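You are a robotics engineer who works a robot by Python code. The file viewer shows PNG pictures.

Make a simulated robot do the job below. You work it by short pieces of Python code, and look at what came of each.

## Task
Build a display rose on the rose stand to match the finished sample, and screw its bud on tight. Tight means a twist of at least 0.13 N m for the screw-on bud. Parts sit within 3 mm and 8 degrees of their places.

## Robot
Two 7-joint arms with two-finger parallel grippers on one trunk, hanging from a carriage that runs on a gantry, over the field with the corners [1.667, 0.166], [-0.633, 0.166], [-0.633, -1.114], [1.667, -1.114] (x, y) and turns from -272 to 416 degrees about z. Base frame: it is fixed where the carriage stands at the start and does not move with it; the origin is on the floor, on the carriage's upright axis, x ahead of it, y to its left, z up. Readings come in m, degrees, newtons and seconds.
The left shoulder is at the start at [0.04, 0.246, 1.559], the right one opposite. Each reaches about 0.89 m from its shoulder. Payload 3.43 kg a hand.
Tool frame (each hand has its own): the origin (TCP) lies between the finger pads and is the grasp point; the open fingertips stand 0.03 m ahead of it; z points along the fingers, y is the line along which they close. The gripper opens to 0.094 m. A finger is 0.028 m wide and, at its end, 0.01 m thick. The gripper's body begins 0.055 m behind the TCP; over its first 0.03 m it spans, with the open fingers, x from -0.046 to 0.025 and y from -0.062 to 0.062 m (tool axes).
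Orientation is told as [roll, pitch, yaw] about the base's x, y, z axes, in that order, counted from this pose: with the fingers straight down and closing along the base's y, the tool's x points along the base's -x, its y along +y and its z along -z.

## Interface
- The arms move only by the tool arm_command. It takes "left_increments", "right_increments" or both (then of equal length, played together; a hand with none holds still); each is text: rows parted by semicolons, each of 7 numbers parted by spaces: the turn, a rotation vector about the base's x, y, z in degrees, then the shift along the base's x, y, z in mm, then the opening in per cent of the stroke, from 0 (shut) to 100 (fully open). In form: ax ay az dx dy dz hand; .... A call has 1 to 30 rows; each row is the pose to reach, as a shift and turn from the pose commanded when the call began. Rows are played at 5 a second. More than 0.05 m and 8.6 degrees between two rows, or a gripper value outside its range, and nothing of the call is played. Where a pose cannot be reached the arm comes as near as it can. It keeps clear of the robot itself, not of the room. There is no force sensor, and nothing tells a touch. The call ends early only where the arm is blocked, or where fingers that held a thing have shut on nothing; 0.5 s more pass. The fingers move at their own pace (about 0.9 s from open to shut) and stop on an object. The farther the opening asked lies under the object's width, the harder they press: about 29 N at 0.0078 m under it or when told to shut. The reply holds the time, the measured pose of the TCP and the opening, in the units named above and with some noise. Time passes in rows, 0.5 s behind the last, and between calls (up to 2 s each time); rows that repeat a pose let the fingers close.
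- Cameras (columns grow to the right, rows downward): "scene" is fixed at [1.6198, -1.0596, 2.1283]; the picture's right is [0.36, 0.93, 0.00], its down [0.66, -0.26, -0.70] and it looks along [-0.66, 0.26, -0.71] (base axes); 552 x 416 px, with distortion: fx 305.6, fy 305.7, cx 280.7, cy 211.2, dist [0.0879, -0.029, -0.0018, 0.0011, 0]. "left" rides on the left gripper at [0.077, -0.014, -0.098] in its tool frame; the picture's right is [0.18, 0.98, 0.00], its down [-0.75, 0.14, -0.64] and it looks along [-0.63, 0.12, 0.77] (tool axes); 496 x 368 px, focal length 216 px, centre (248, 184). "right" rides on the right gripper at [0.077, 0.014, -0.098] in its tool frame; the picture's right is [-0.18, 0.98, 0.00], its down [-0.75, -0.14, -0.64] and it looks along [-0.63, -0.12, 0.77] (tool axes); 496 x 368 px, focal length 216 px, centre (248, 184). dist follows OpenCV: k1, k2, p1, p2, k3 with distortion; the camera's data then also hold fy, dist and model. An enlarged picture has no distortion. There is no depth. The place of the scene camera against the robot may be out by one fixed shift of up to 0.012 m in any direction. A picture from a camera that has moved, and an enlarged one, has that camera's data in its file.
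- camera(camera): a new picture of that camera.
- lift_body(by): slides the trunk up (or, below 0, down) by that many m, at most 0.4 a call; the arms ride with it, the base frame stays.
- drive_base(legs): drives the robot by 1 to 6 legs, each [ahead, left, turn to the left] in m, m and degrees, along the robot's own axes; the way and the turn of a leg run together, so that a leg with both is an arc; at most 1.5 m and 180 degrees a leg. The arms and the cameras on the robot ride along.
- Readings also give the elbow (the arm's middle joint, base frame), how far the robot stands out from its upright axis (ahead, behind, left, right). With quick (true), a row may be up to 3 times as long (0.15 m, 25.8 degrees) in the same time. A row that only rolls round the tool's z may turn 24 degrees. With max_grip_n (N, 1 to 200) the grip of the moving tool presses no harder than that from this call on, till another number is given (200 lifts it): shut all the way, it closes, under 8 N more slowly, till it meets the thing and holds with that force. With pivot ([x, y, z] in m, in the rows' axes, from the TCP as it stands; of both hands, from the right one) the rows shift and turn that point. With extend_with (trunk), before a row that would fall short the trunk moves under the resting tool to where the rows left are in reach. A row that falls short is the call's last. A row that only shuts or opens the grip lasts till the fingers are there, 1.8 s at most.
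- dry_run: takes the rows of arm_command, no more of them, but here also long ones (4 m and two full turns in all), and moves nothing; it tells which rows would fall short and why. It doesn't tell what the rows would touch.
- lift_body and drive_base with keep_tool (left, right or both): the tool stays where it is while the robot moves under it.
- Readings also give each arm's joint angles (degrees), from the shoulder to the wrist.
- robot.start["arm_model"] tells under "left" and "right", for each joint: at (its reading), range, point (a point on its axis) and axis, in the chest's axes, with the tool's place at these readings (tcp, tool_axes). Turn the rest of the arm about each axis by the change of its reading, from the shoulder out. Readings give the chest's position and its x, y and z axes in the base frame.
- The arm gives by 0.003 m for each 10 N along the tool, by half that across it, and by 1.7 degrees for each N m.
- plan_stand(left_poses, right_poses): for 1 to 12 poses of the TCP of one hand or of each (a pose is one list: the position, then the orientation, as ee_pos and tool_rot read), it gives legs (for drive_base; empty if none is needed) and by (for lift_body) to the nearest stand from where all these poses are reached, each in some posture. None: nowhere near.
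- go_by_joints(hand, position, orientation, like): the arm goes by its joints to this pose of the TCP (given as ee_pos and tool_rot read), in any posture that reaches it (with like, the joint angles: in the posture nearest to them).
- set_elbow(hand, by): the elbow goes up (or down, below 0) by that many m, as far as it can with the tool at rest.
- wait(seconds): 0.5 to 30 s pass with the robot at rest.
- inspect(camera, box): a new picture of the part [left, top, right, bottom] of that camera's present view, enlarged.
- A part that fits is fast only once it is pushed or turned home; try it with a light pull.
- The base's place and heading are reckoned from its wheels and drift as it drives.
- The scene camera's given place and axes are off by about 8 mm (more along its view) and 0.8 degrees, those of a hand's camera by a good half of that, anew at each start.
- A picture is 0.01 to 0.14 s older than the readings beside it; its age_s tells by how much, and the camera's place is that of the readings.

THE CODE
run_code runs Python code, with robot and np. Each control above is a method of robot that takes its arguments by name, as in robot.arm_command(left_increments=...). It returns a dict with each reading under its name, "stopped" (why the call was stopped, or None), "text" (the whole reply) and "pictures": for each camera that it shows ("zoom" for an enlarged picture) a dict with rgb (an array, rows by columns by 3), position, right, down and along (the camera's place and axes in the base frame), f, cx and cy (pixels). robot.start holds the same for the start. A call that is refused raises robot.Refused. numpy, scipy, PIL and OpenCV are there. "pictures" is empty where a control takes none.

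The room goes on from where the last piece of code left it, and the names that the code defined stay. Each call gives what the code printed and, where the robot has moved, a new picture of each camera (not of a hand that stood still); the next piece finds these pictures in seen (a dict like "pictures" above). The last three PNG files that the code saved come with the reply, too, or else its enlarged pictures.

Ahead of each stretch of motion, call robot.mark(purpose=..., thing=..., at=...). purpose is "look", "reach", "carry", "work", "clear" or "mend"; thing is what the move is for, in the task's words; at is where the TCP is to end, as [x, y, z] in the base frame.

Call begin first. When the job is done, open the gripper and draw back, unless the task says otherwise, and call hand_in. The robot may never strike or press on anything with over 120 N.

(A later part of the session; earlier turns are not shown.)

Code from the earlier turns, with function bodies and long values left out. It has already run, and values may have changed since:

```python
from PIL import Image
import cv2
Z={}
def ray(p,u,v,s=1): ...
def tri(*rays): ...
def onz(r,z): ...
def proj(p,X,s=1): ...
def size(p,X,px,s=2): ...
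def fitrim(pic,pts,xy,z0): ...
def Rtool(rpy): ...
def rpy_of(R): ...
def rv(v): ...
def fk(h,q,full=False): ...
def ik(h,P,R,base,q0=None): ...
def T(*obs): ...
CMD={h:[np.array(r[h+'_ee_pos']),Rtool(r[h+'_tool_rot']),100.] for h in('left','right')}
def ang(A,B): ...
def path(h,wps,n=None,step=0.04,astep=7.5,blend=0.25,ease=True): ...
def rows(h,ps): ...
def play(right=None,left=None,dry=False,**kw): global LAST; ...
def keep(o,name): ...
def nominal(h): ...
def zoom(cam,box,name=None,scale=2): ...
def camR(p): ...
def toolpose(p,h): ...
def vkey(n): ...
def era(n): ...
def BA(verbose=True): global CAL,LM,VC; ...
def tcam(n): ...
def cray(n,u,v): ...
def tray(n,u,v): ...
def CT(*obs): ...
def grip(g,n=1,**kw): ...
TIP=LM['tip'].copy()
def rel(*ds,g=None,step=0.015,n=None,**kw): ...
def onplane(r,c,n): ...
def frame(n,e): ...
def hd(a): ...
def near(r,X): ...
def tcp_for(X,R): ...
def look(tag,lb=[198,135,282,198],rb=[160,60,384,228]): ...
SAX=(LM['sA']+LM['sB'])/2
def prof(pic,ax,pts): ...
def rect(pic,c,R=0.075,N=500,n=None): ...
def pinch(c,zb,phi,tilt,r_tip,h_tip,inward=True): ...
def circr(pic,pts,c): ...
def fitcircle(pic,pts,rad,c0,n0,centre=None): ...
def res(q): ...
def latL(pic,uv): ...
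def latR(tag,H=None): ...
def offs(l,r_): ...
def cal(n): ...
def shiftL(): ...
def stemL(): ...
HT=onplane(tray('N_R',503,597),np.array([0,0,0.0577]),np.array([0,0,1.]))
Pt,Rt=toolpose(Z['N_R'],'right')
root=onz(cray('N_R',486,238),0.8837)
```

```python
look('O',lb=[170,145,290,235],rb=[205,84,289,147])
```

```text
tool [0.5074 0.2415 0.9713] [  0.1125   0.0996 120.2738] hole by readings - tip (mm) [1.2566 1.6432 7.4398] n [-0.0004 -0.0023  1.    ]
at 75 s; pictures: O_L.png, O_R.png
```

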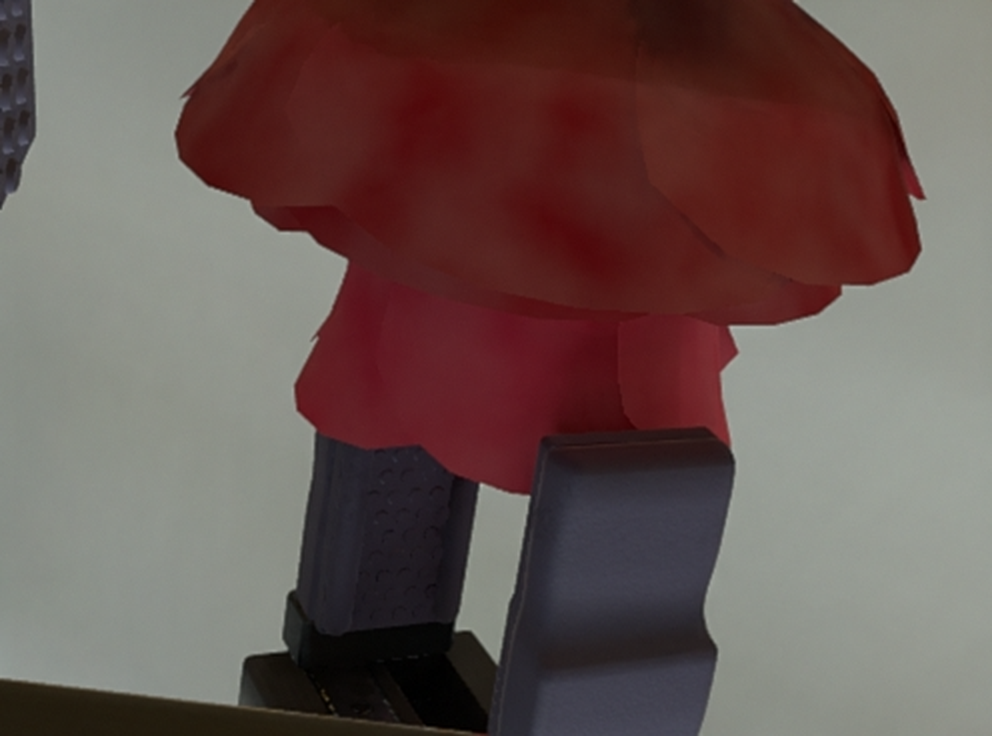

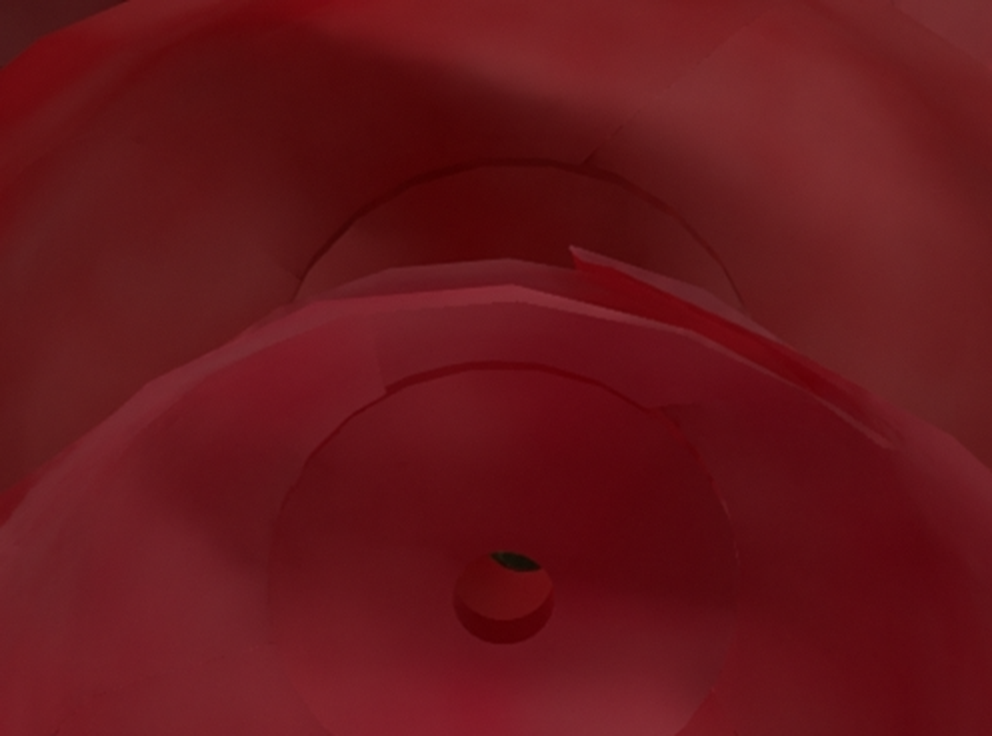

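```python
def trackL(p0,p1,prs):
    ds=[]
    for a,b in prs:
        A=latL(p0,a);B=latL(p1,b);ds.append((B[1]-A[1],B[2]-A[2]))
    print(np.round(ds,2).tolist());return A[0],np.mean(ds,0)
tL,(dl,dz)=trackL('N_L','O_L',[((290,565),(312,341)),((703,569),(738,352))])
print('lat',-1.5+dl,'gap',41.2+dz)
Pt,Rt=toolpose(Z['O_R'],'right');H=Pt+Rt@HT;X=onz(cray('O_R',523,533),H[2]-0.0047-(41.2+dz)/1000-0.0008);print('hole - pin',(H-X)*1000,(H-X)[:2]@tL*1000)
```

```text
[[0.82, -40.2], [1.68, -38.95]]
lat -0.25017350225209256 gap 1.6246077117222342
hole - pin [0.8772 1.6468 7.1246] -0.12273443380422173
at 75 s; pictures: none, as the robot has not moved
```

```python
P,R,_=CMD['right']
o=play([[P+np.array(d)/1000,R,0] for d in([-0.6,-1.1,-0.5],[-0.6,-1.1,-3.5],[-0.6,-1.1,-8.5])])
look('P',lb=[170,145,290,235],rb=[205,84,289,147])
```

```text
right pos [0.5074, 0.239, 0.9627] rot [0.1, 0.0, 120.2] w 0.0691 err mm [ 0.7 -1.  -0.2] deg 0.22 q [75.7, -6.0, -113.7, 85.5, -66.8, -12.4, 151.3]
t 76.1 stopped None chest [0.5808, -0.1023, 1.4392]
tool [0.5062 0.2401 0.9614] [ -0.0179   0.0569 120.2117] hole by readings - tip (mm) [ 0.1838  0.3506 -2.4707] n [-0.002  -0.0041  1.    ]
at 76 s; pictures: scene, right, P_L.png, P_R.png
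```

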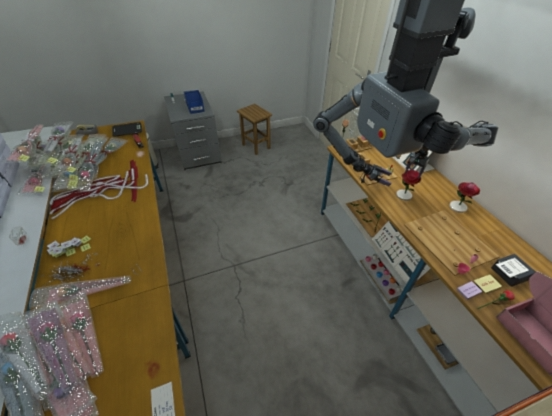

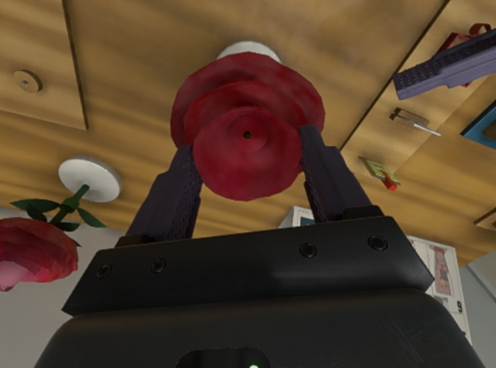

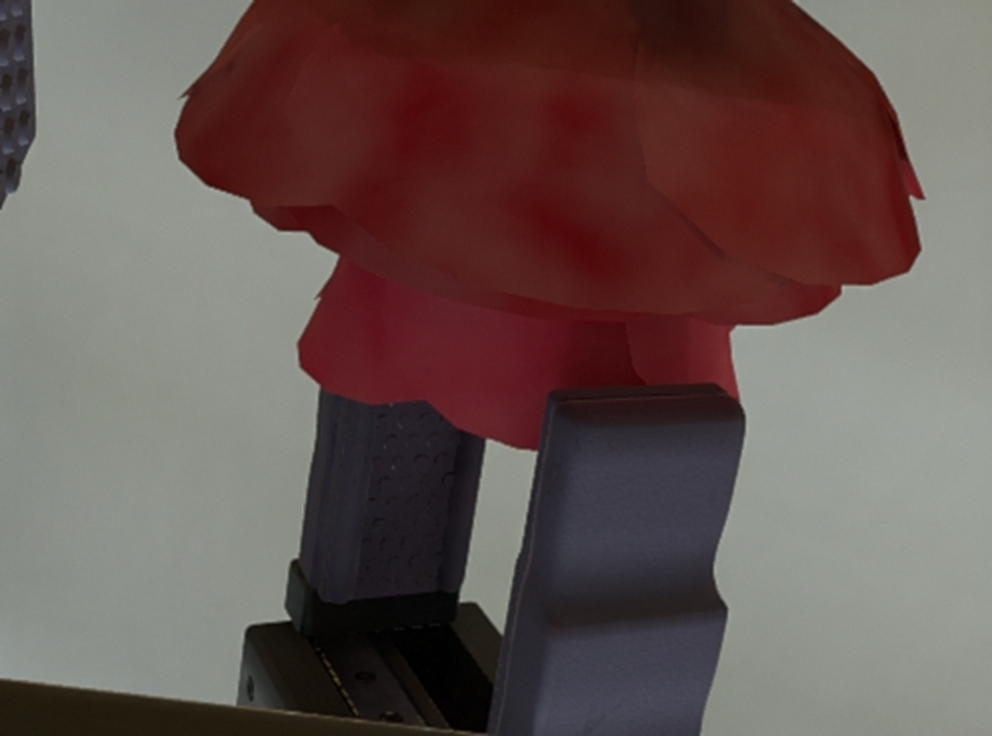

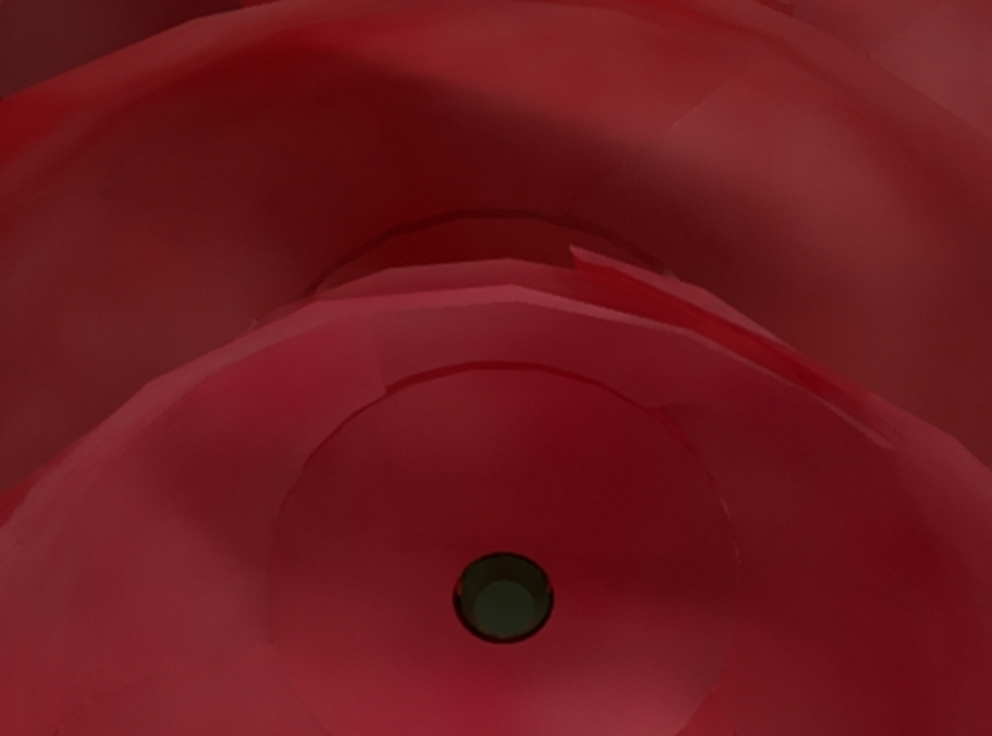

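```python
o=rel([0,0,-9.5],n=2)
look('Q',lb=[170,130,290,220],rb=[150,50,350,200])
for z in (0.760,0.768): print(z,onz(cray('s_p2',350,690),z),onz(cray('s_p2',413,606),z+0.047))
print('board corners',onz(cray('s_p2',252,748),.768),onz(cray('s_p2',988,423),.768))
print('bud top',CT(('d_bud',158,527),('s_p2',607,407)),'bud base',onz(cray('s_p2',527,525),.769))
```

```text
right pos [0.506, 0.2401, 0.9537] rot [0.1, 0.0, 120.2] w 0.0691 err mm [-0.7  0.1  0.3] deg 0.22 q [74.7, -6.3, -114.4, 84.2, -65.9, -12.9, 150.3]
t 76.9 stopped None chest [0.5808, -0.1023, 1.4392]
tool [0.5055 0.239  0.9548] [  0.1533   0.0607 120.3064] hole by readings - tip (mm) [-0.6342 -0.8364 -9.1181] n [ 0.0005 -0.0025  1.    ]
0.76 [1.0932 0.1431 0.76  ] [1.0949 0.1399 0.807 ]
0.768 [1.0962 0.136  0.768 ] [1.0981 0.1326 0.815 ]
board corners [1.102  0.0941 0.768 ] [1.0887 0.3933 0.768 ]
bud top (array([1.0679, 0.2272, 0.8279]), [0.0, 0.0]) bud base [1.0688 0.2292 0.769 ]
at 77 s; pictures: scene, right, Q_L.png, Q_R.png
```

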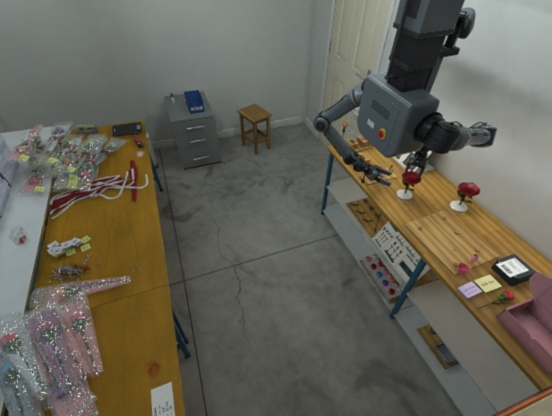

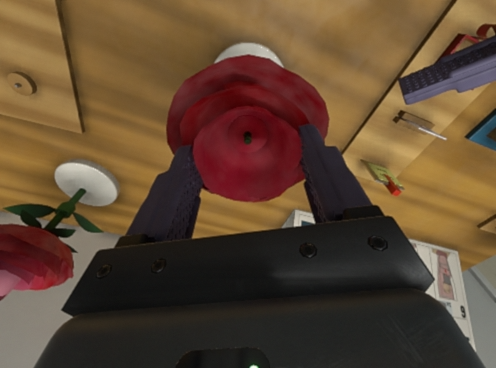

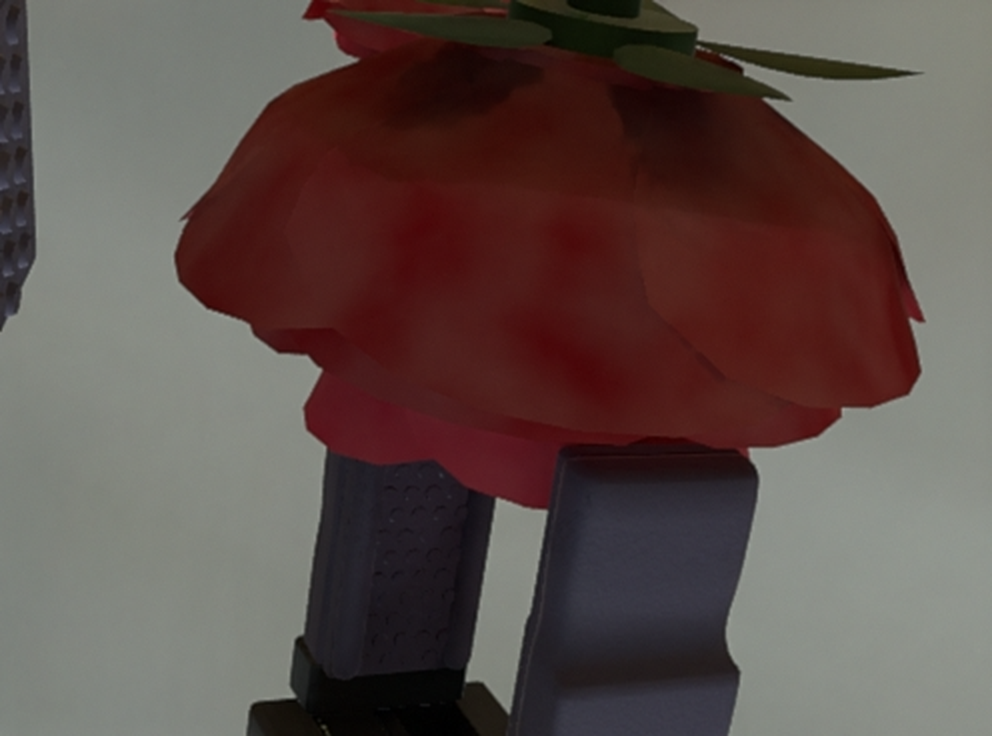

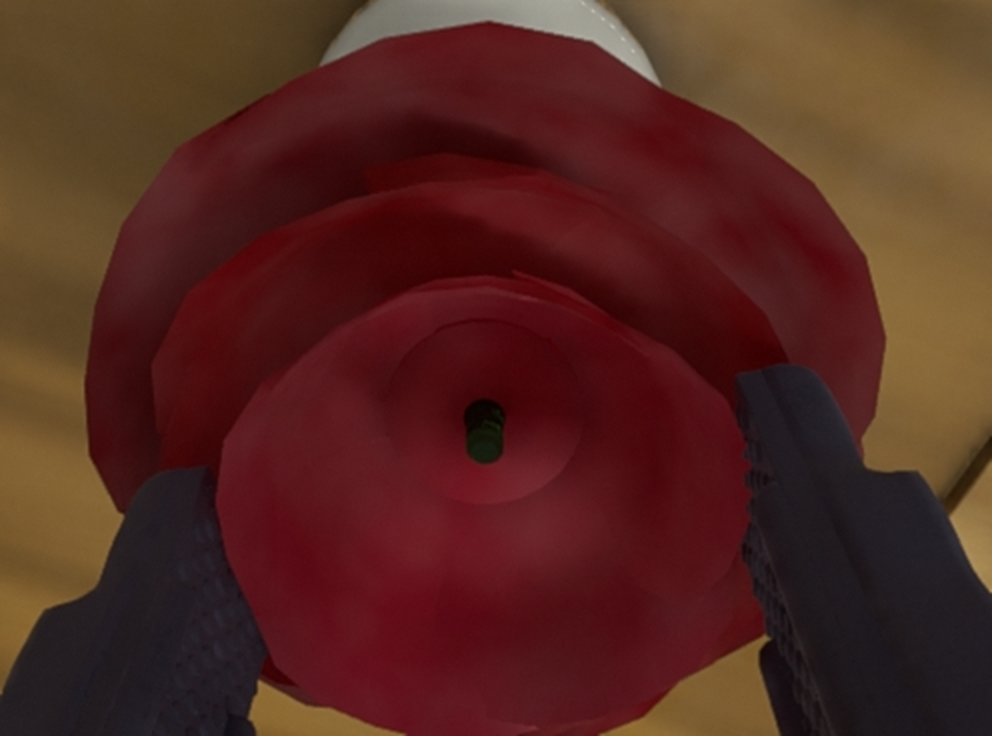

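```python
P,R,_=CMD['right'];Rg=Rtool([0,0,100]);Pg=np.array([1.097,0.134,0.836])
W=[(P+[0,0,0.025],R,84),(P+[0.06,-0.01,0.035],R,84),(Pg+[-0.03,0.005,0.085],Rg,78),(Pg+[0,0,0.04],Rg,78)]
d=play([list(w) for w in W+[(Pg,Rg,24),(Pg+[0,0,0.06],Rg,24),(P+[0.1,0,0.06],R,24),(P,R,24)]],dry=True)
if 'every row' in d['text']:
    robot.mark(purpose='clear',thing='third petal cup',at=list(W[0][0]))
    o=grip(84)
    zoom('right',[150,50,350,200],'R_R',2)
    robot.mark(purpose='reach',thing='smallest petal cup',at=list(Pg))
    o=play(path('right',W));print(o['right_elbow'])
```

```text
every row is in reach
right pos [0.506, 0.2401, 0.9536] rot [0.1, 0.0, 120.3] w 0.0788 err mm [-0.7  0.1  0.2] deg 0.32 q [74.7, -6.3, -114.4, 84.1, -65.9, -12.9, 150.3]
t 77.4 stopped None chest [0.5808, -0.1023, 1.4392]
right pos [1.0965, 0.1347, 0.8765] rot [0.2, 0.0, 100.6] w 0.0729 err mm [-0.5  0.7  0.5] deg 0.63 q [64.7, 80.5, -124.9, 98.0, -30.5, -10.9, 91.7]
t 81.5 stopped None chest [0.5808, -0.1023, 1.4384]
[1.1585, -0.0001, 1.3863]
at 81 s; pictures: scene, right, R_R.png
```

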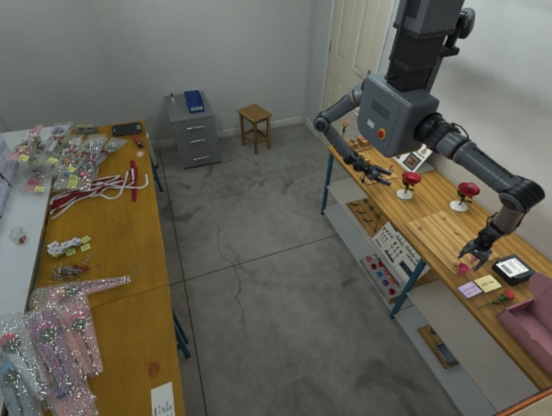

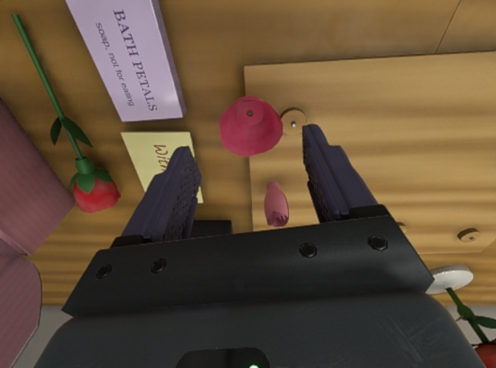

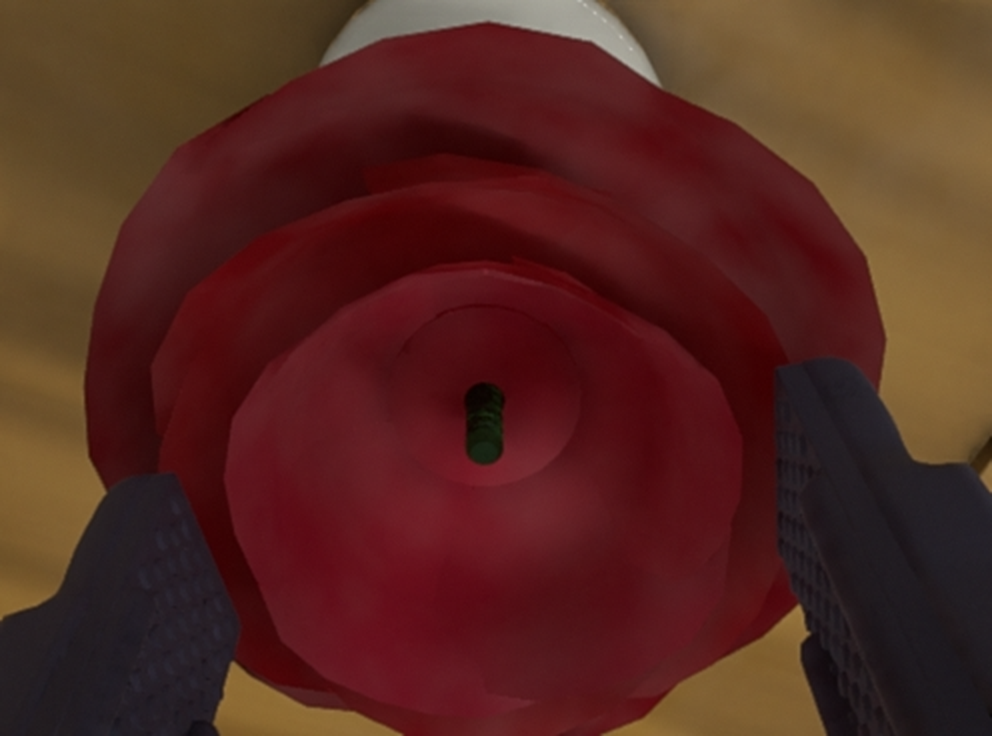

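```python
zoom('left',[170,130,290,220],'S_L',2)
zoom('right',[180,75,320,180],'S_R',2)
```

```text
at 81 s; pictures: S_L.png, S_R.png
```

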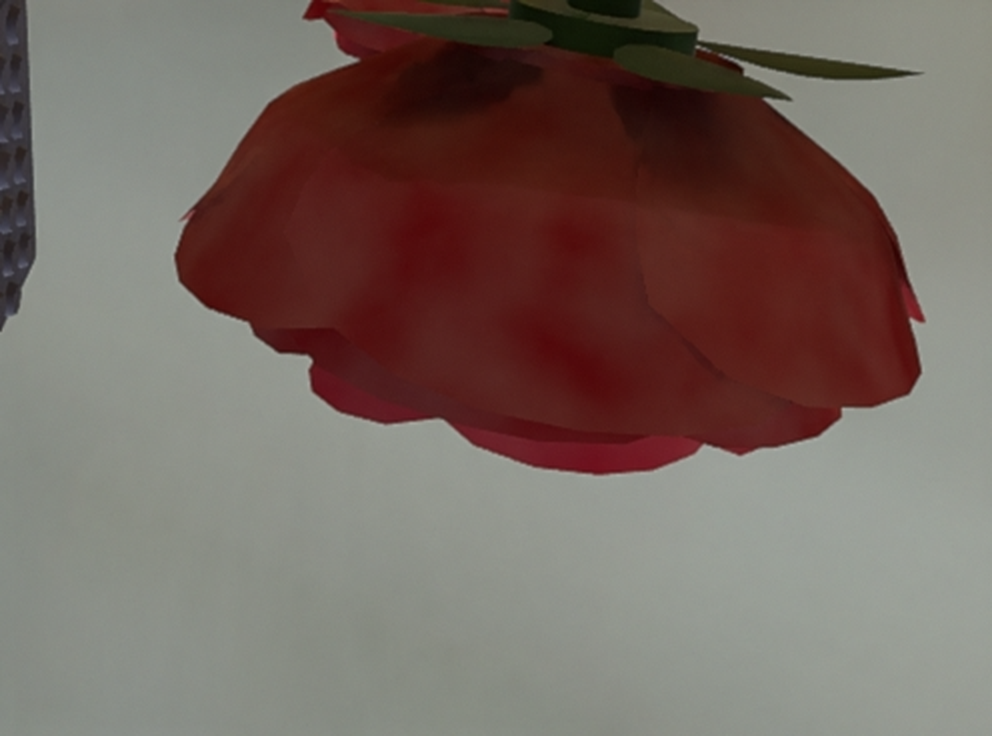

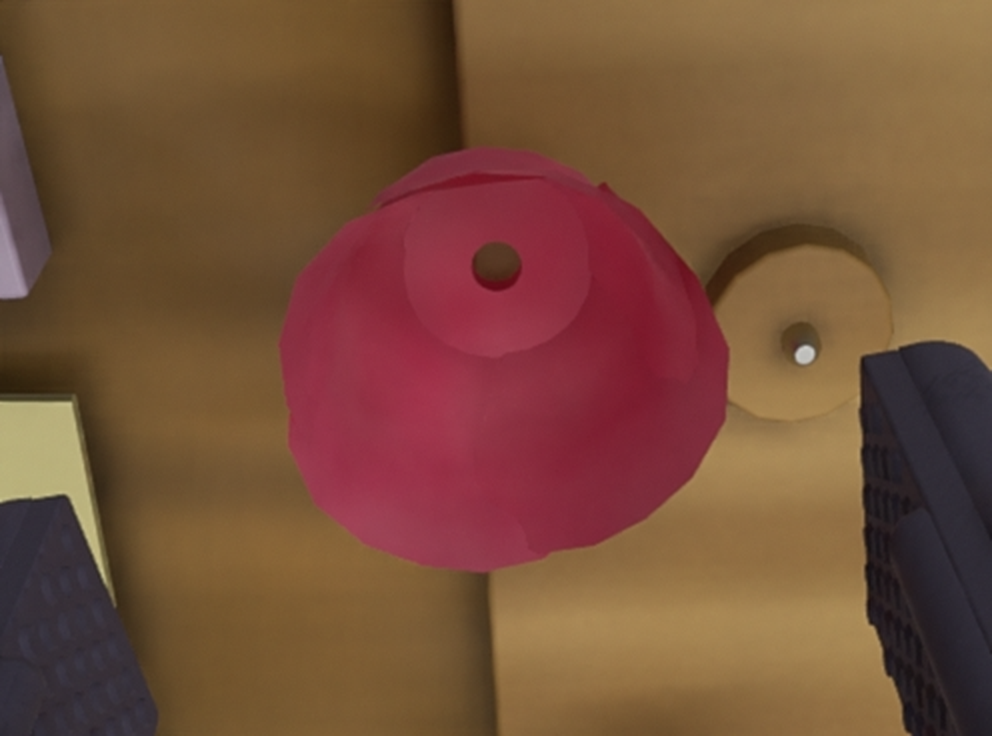

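```python
print('pin4',onz(cray('S_R',805,354),.7818),LM['pin4'])
h4=onz(cray('S_R',496,266),.7732);print(h4,onz(cray('S_R',503,372),.812))
Image.fromarray(np.vstack([np.hstack([rect('b_sample',np.r_[SAX[:2],.932],.035),rect('s_sample',np.r_[SAX[:2],.932],.035),rect('a_sample',np.r_[SAX[:2],.932],.035)]),np.hstack([rect('S_R',np.r_[h4[:2],.812],.035),rect('s_p2',np.r_[h4[:2],.812],.035),rect('R_R',np.r_[TIP[:2],.926],.045)])])).save('rect.png')
zoom('right',[236,173,320,236],'S_bud',2)
zoom('left',[0,12,84,75],'S_budL',2)
```

```text
pin4 [1.0554 0.1437 0.7818] [1.0551 0.1431 0.782 ]
[1.0972 0.1349 0.7732] [1.0966 0.1319 0.812 ]
at 81 s; pictures: rect.png, S_bud.png, S_budL.png
```

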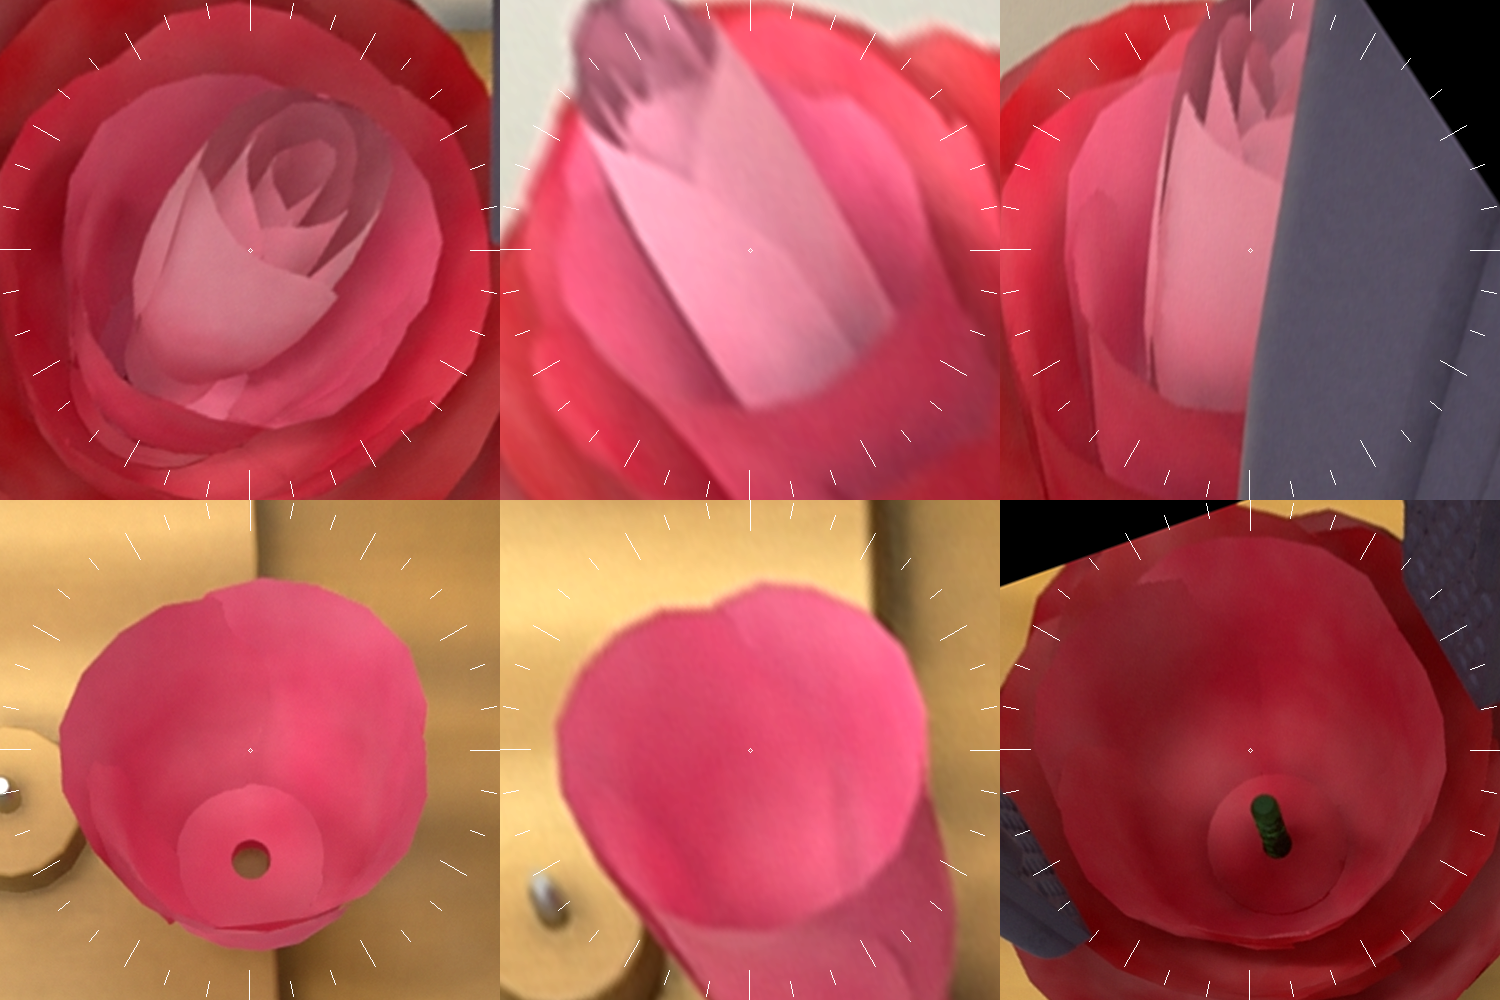

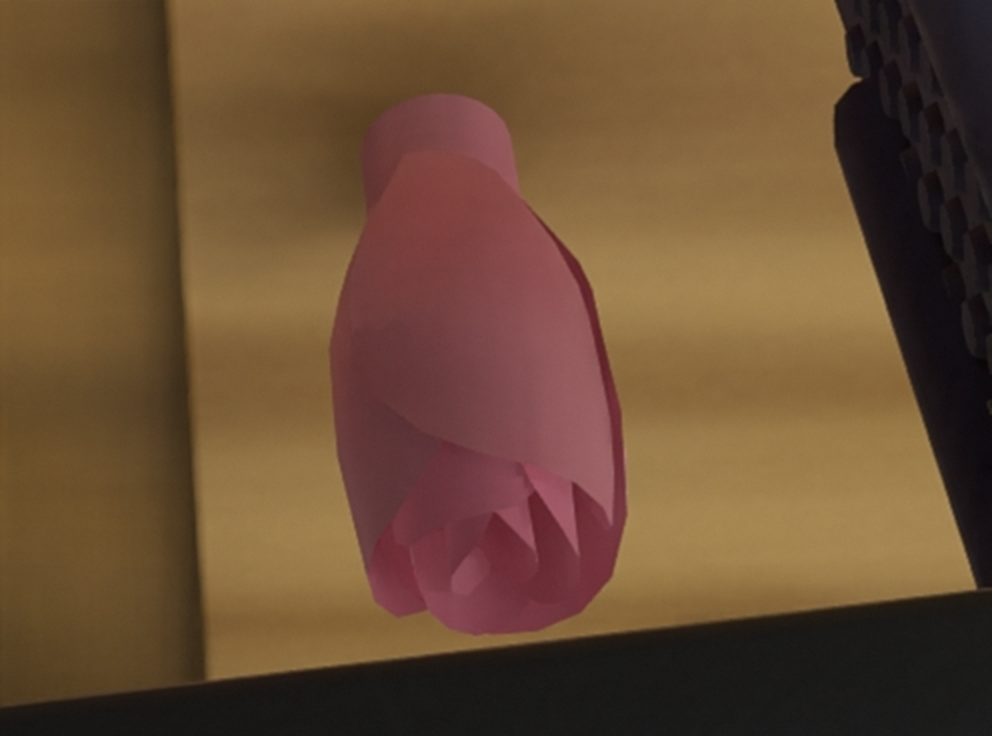

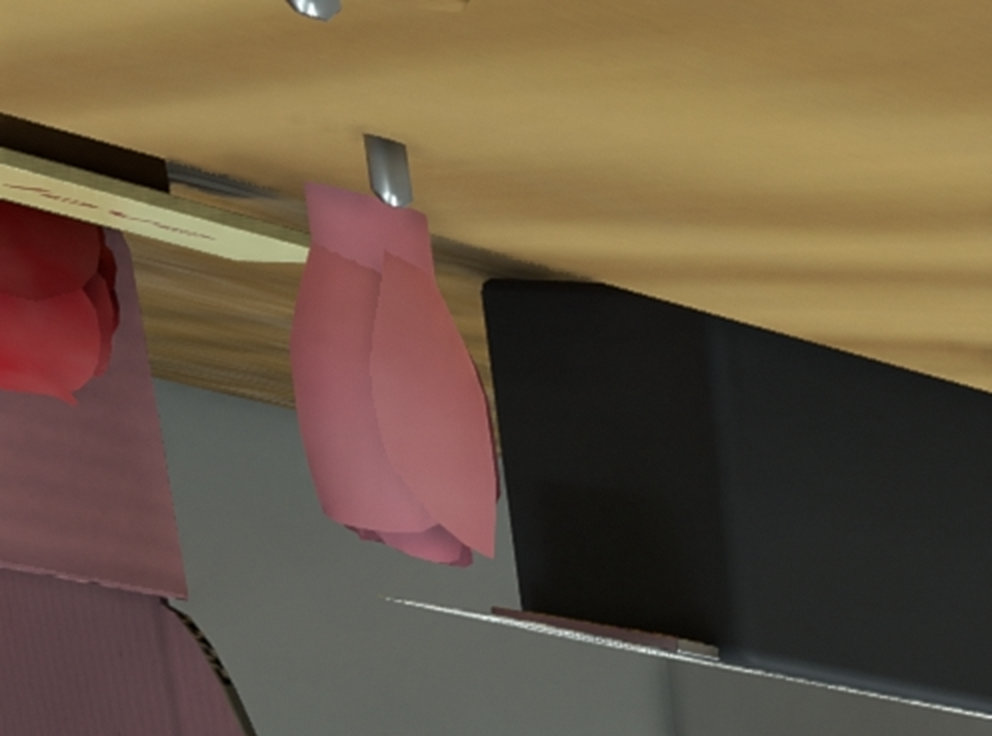

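```python
Pg=np.array([1.0968,0.1338,0.8345])
for yaw in (100,115,130):
    Rg=Rtool([0,0,yaw]);Rp=Rtool([0,0,yaw-39])
    W=[(Pg,Rg,70),(Pg+[-0.01,0,0.06],Rg,70),(TIP+[0.125,0,0.105],Rp,70),(TIP+[0,0,0.115],Rp,70),(TIP+[0,0,0.045],Rp,70)]
    print(yaw,end=' ');play([list(w) for w in W],dry=True)
```

```text
100 right hand would fall short: row 3, 4, 5 (row 3: joint 5, 7 at its end (1 is at the shoulder); short by 0.154 m and 13.0 degrees; another posture of the arm reaches the last pose; with extend_with the robot looks for a place from which the rows are in reach)
115 right hand would fall short: row 3, 4, 5 (row 3: joint 5, 7 at its end (1 is at the shoulder); short by 0.097 m and 8.0 degrees; another posture of the arm reaches the last pose; with extend_with the robot looks for a place from which the rows are in reach)
130 right hand would fall short: row 3, 4, 5 (row 3: joint 5, 7 at its end (1 is at the shoulder); short by 0.023 m and 2.0 degrees; another posture of the arm reaches the last pose; with extend_with the robot looks for a place from which the rows are in reach)
at 81 s; pictures: scene
```

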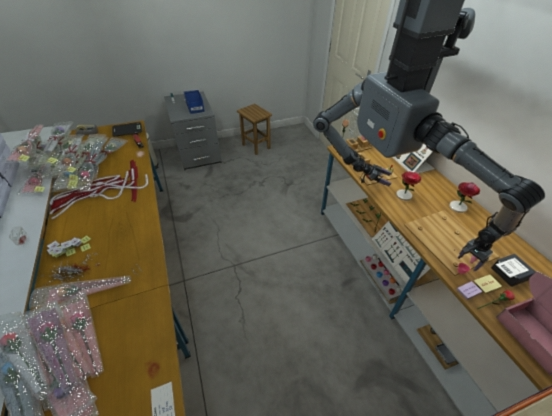

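```python
yaw=150;Rg=Rtool([0,0,yaw]);Rp=Rtool([0,0,yaw-39]);Pg=np.array([1.0968,0.1338,0.8355])
W=[(Pg,Rg,70),(Pg+[-0.01,0,0.06],Rg,70),(TIP+[0.125,0,0.105],Rp,70),(TIP+[0,0,0.115],Rp,70),(TIP+[0,0,0.045],Rp,70)]
d=play([list(w) for w in W],dry=True)
if 'every row' in d['text']:
    o=play(path('right',[(Pg+[0,0,0.012],Rg,74),(Pg,Rg,68)],step=0.012,astep=8.3))
    zoom('right',[170,80,330,200],'T_R',2);print(proj(cal('T_R'),h4,2))
```

```text
every row is in reach
right pos [1.0973, 0.1327, 0.8347] rot [0.2, 0.0, 150.5] w 0.0631 err mm [ 0.5 -1.1 -0.8] deg 0.54 q [56.4, 74.3, -122.5, 90.8, -25.1, -9.0, 42.6]
t 84.0 stopped None chest [0.5807, -0.1022, 1.4387]
[464.9237 337.7172]
at 84 s; pictures: scene, right, T_R.png
```

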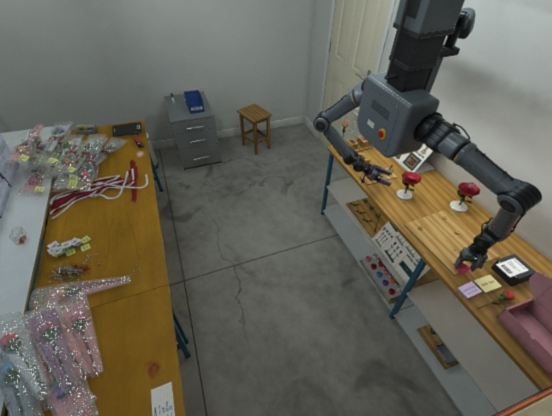

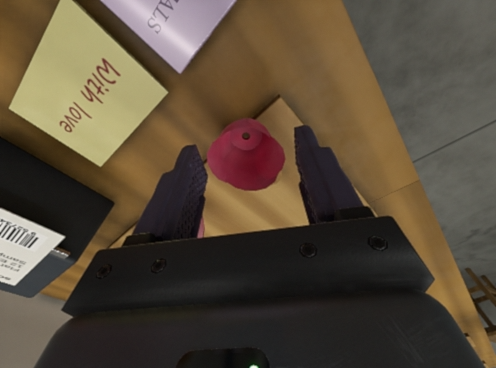

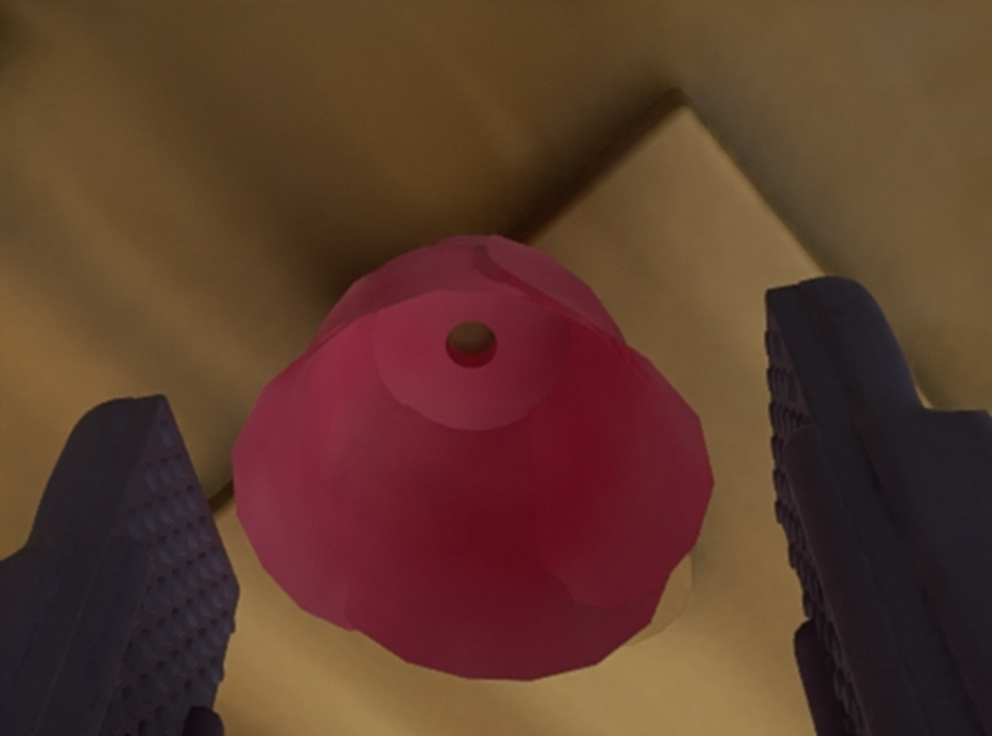

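```python
o=grip(0,max_grip_n=10)
zoom('right',[170,80,330,200],'U_R',2)
if 0.04<o['right_width']<0.056:
    Ru=Rtool([0.2,0.0,150.5]);NT=Ru.T@[0,0,1];HT=np.array([-0.001,0,o['right_ee_pos'][2]-0.7732]);print(HT)
    Rp=Rtool([0,0,111]);Pp=tcp_for(TIP+[0,0.0005,0.046],Rp)
    robot.mark(purpose='carry',thing='smallest petal cup',at=[TIP[0],TIP[1],0.959])
    pr=path('right',[(Pg+[-0.005,0,0.045],Rtool([0,0,149]),0),(Pp+[0.13,-0.025,-0.01],Rtool([0,0,119]),0),(Pp+[0.02,-0.004,0.003],Rp,0),(Pp,Rp,0)])
    o=play(pr)
```

```text
right pos [1.0973, 0.1327, 0.8348] rot [0.2, 0.0, 150.5] w 0.0477 err mm [ 0.5 -1.1 -0.7] deg 0.54 q [56.4, 74.3, -122.5, 90.8, -25.1, -9.0, 42.6]
t 85.5 stopped None chest [0.5808, -0.1023, 1.4387]
[-0.001   0.      0.0616]
right pos [0.5081, 0.2375, 1.0133] rot [0.2, -0.1, 111.5] w 0.0477 err mm [ 1.6 -1.9 -0.5] deg 0.55 q [77.5, -3.4, -105.9, 91.6, -75.1, -12.9, 163.3]
t 89.6 stopped None chest [0.5809, -0.1023, 1.4389]
at 90 s; pictures: scene, right, U_R.png
```

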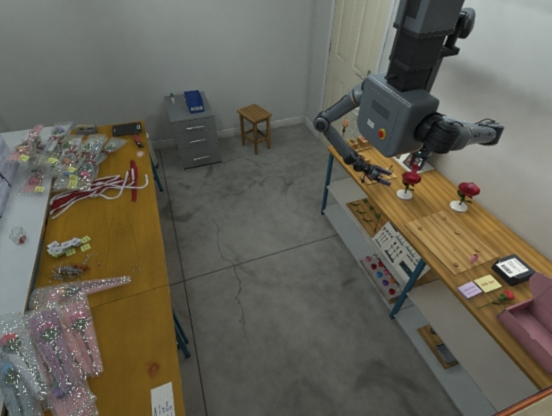

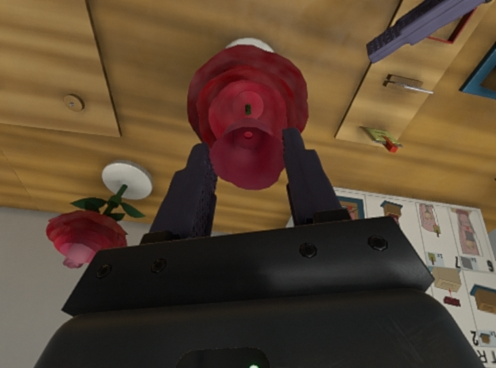

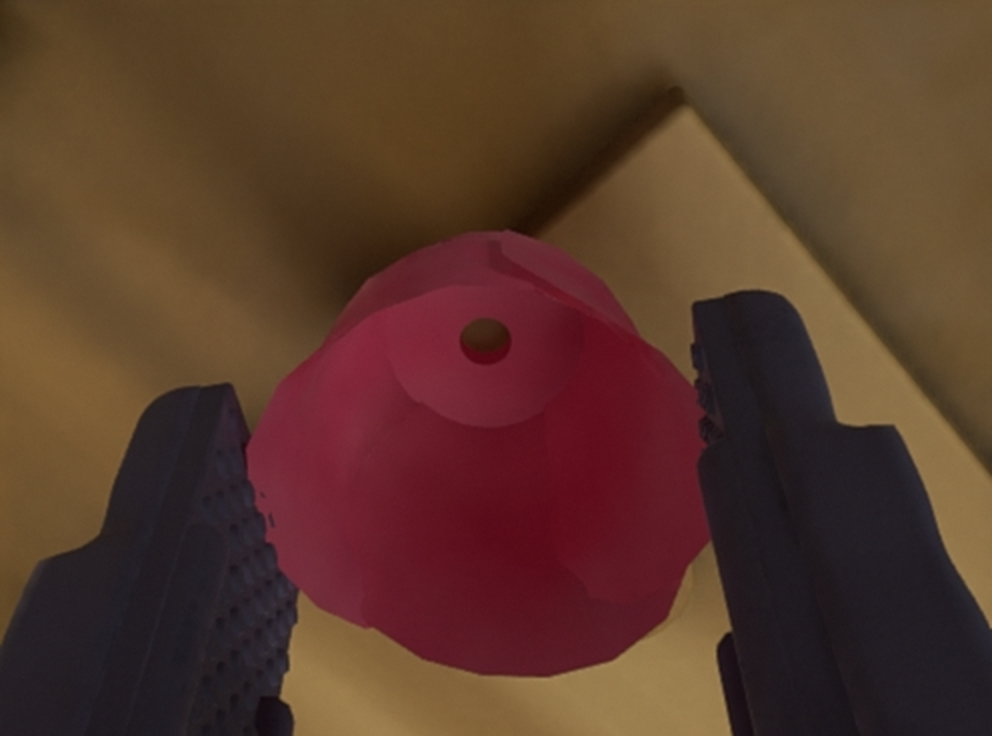

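```python
look('V',lb=[170,145,290,235],rb=[205,84,289,147])
print(stemL())
```

```text
tool [0.507  0.2379 1.0137] [  0.2118   0.0318 111.4653] hole by readings - tip (mm) [ 0.248  -1.1511 45.9065] n [-0.      0.0006  1.    ]
-0.02499999999999991
at 90 s; pictures: V_L.png, V_R.png, tmpS.png
```

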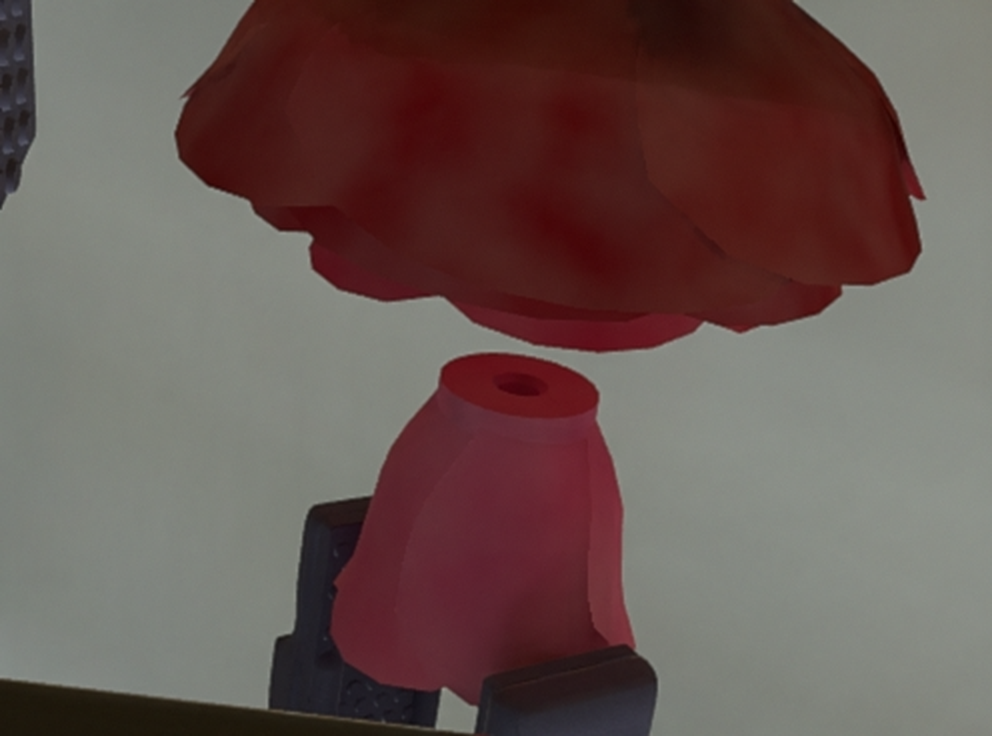

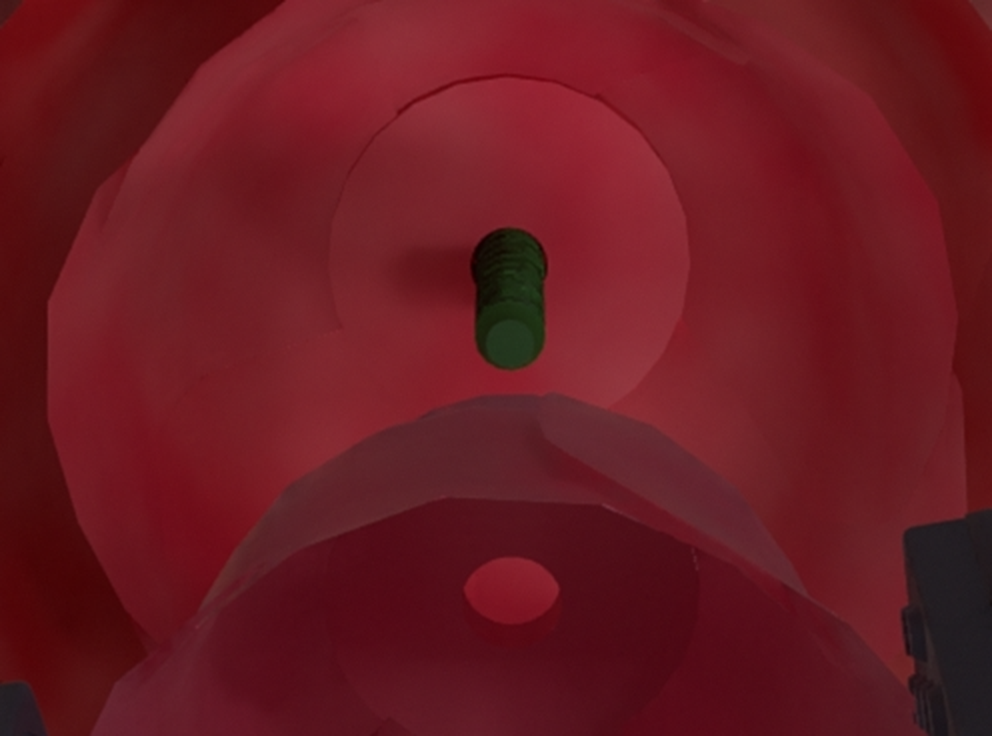

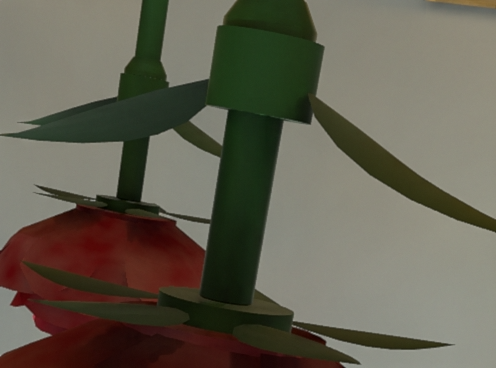

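```python
HT=onplane(tray('V_R',512,600),HT,np.array([0,0,1.]));print(HT)
Pt,Rt=toolpose(Z['V_R'],'right');tp=onz(cray('V_R',510,342),TIP[2]);x=(Pt+Rt@HT-tp)*1000;print('tip',(tp-TIP)*1000,'hole-tip',x,x[:2]@tL)
l=latL('V_L',(520,384));print(l)
o=rel([-0.6*x[0],-0.5*x[1],-15],[-0.6*x[0],-0.5*x[1],-(l[2]-4.2)],n=4)
```

```text
[-0.0023  0.      0.0616]
tip [-0.143  -0.0681  0.    ] hole-tip [-0.1169  0.1383 45.9059] -0.1722219303311408
(array([ 0.8498, -0.5272]), np.float64(0.2631008273706835), np.float64(42.92560851696037))
right pos [0.5056, 0.239, 0.9754] rot [0.3, -0.2, 111.6] w 0.0477 err mm [-1.  -0.4  0.3] deg 0.7 q [74.5, -4.6, -109.8, 86.9, -70.5, -14.5, 159.8]
t 90.7 stopped None chest [0.5808, -0.1023, 1.4382]
at 91 s; pictures: scene, right
```

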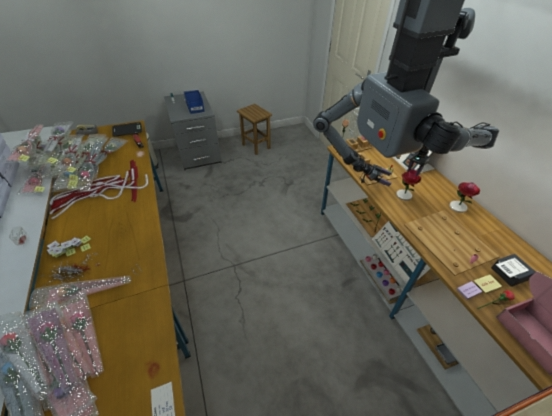

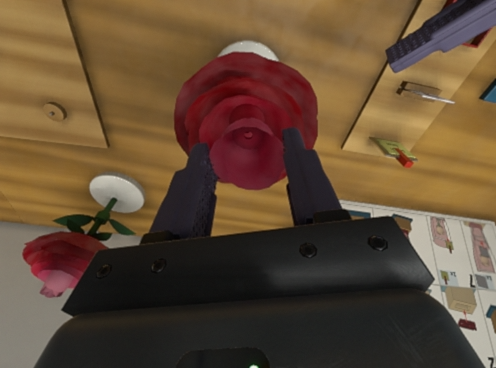

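```python
look('W',lb=[170,145,290,235],rb=[205,84,289,147])
```

```text
tool [0.5062 0.2376 0.9747] [  0.1695  -0.0389 111.497 ] hole by readings - tip (mm) [-1.0659 -0.1123  6.9136] n [-0.0002 -0.0008  1.    ]
at 91 s; pictures: W_L.png, W_R.png
```

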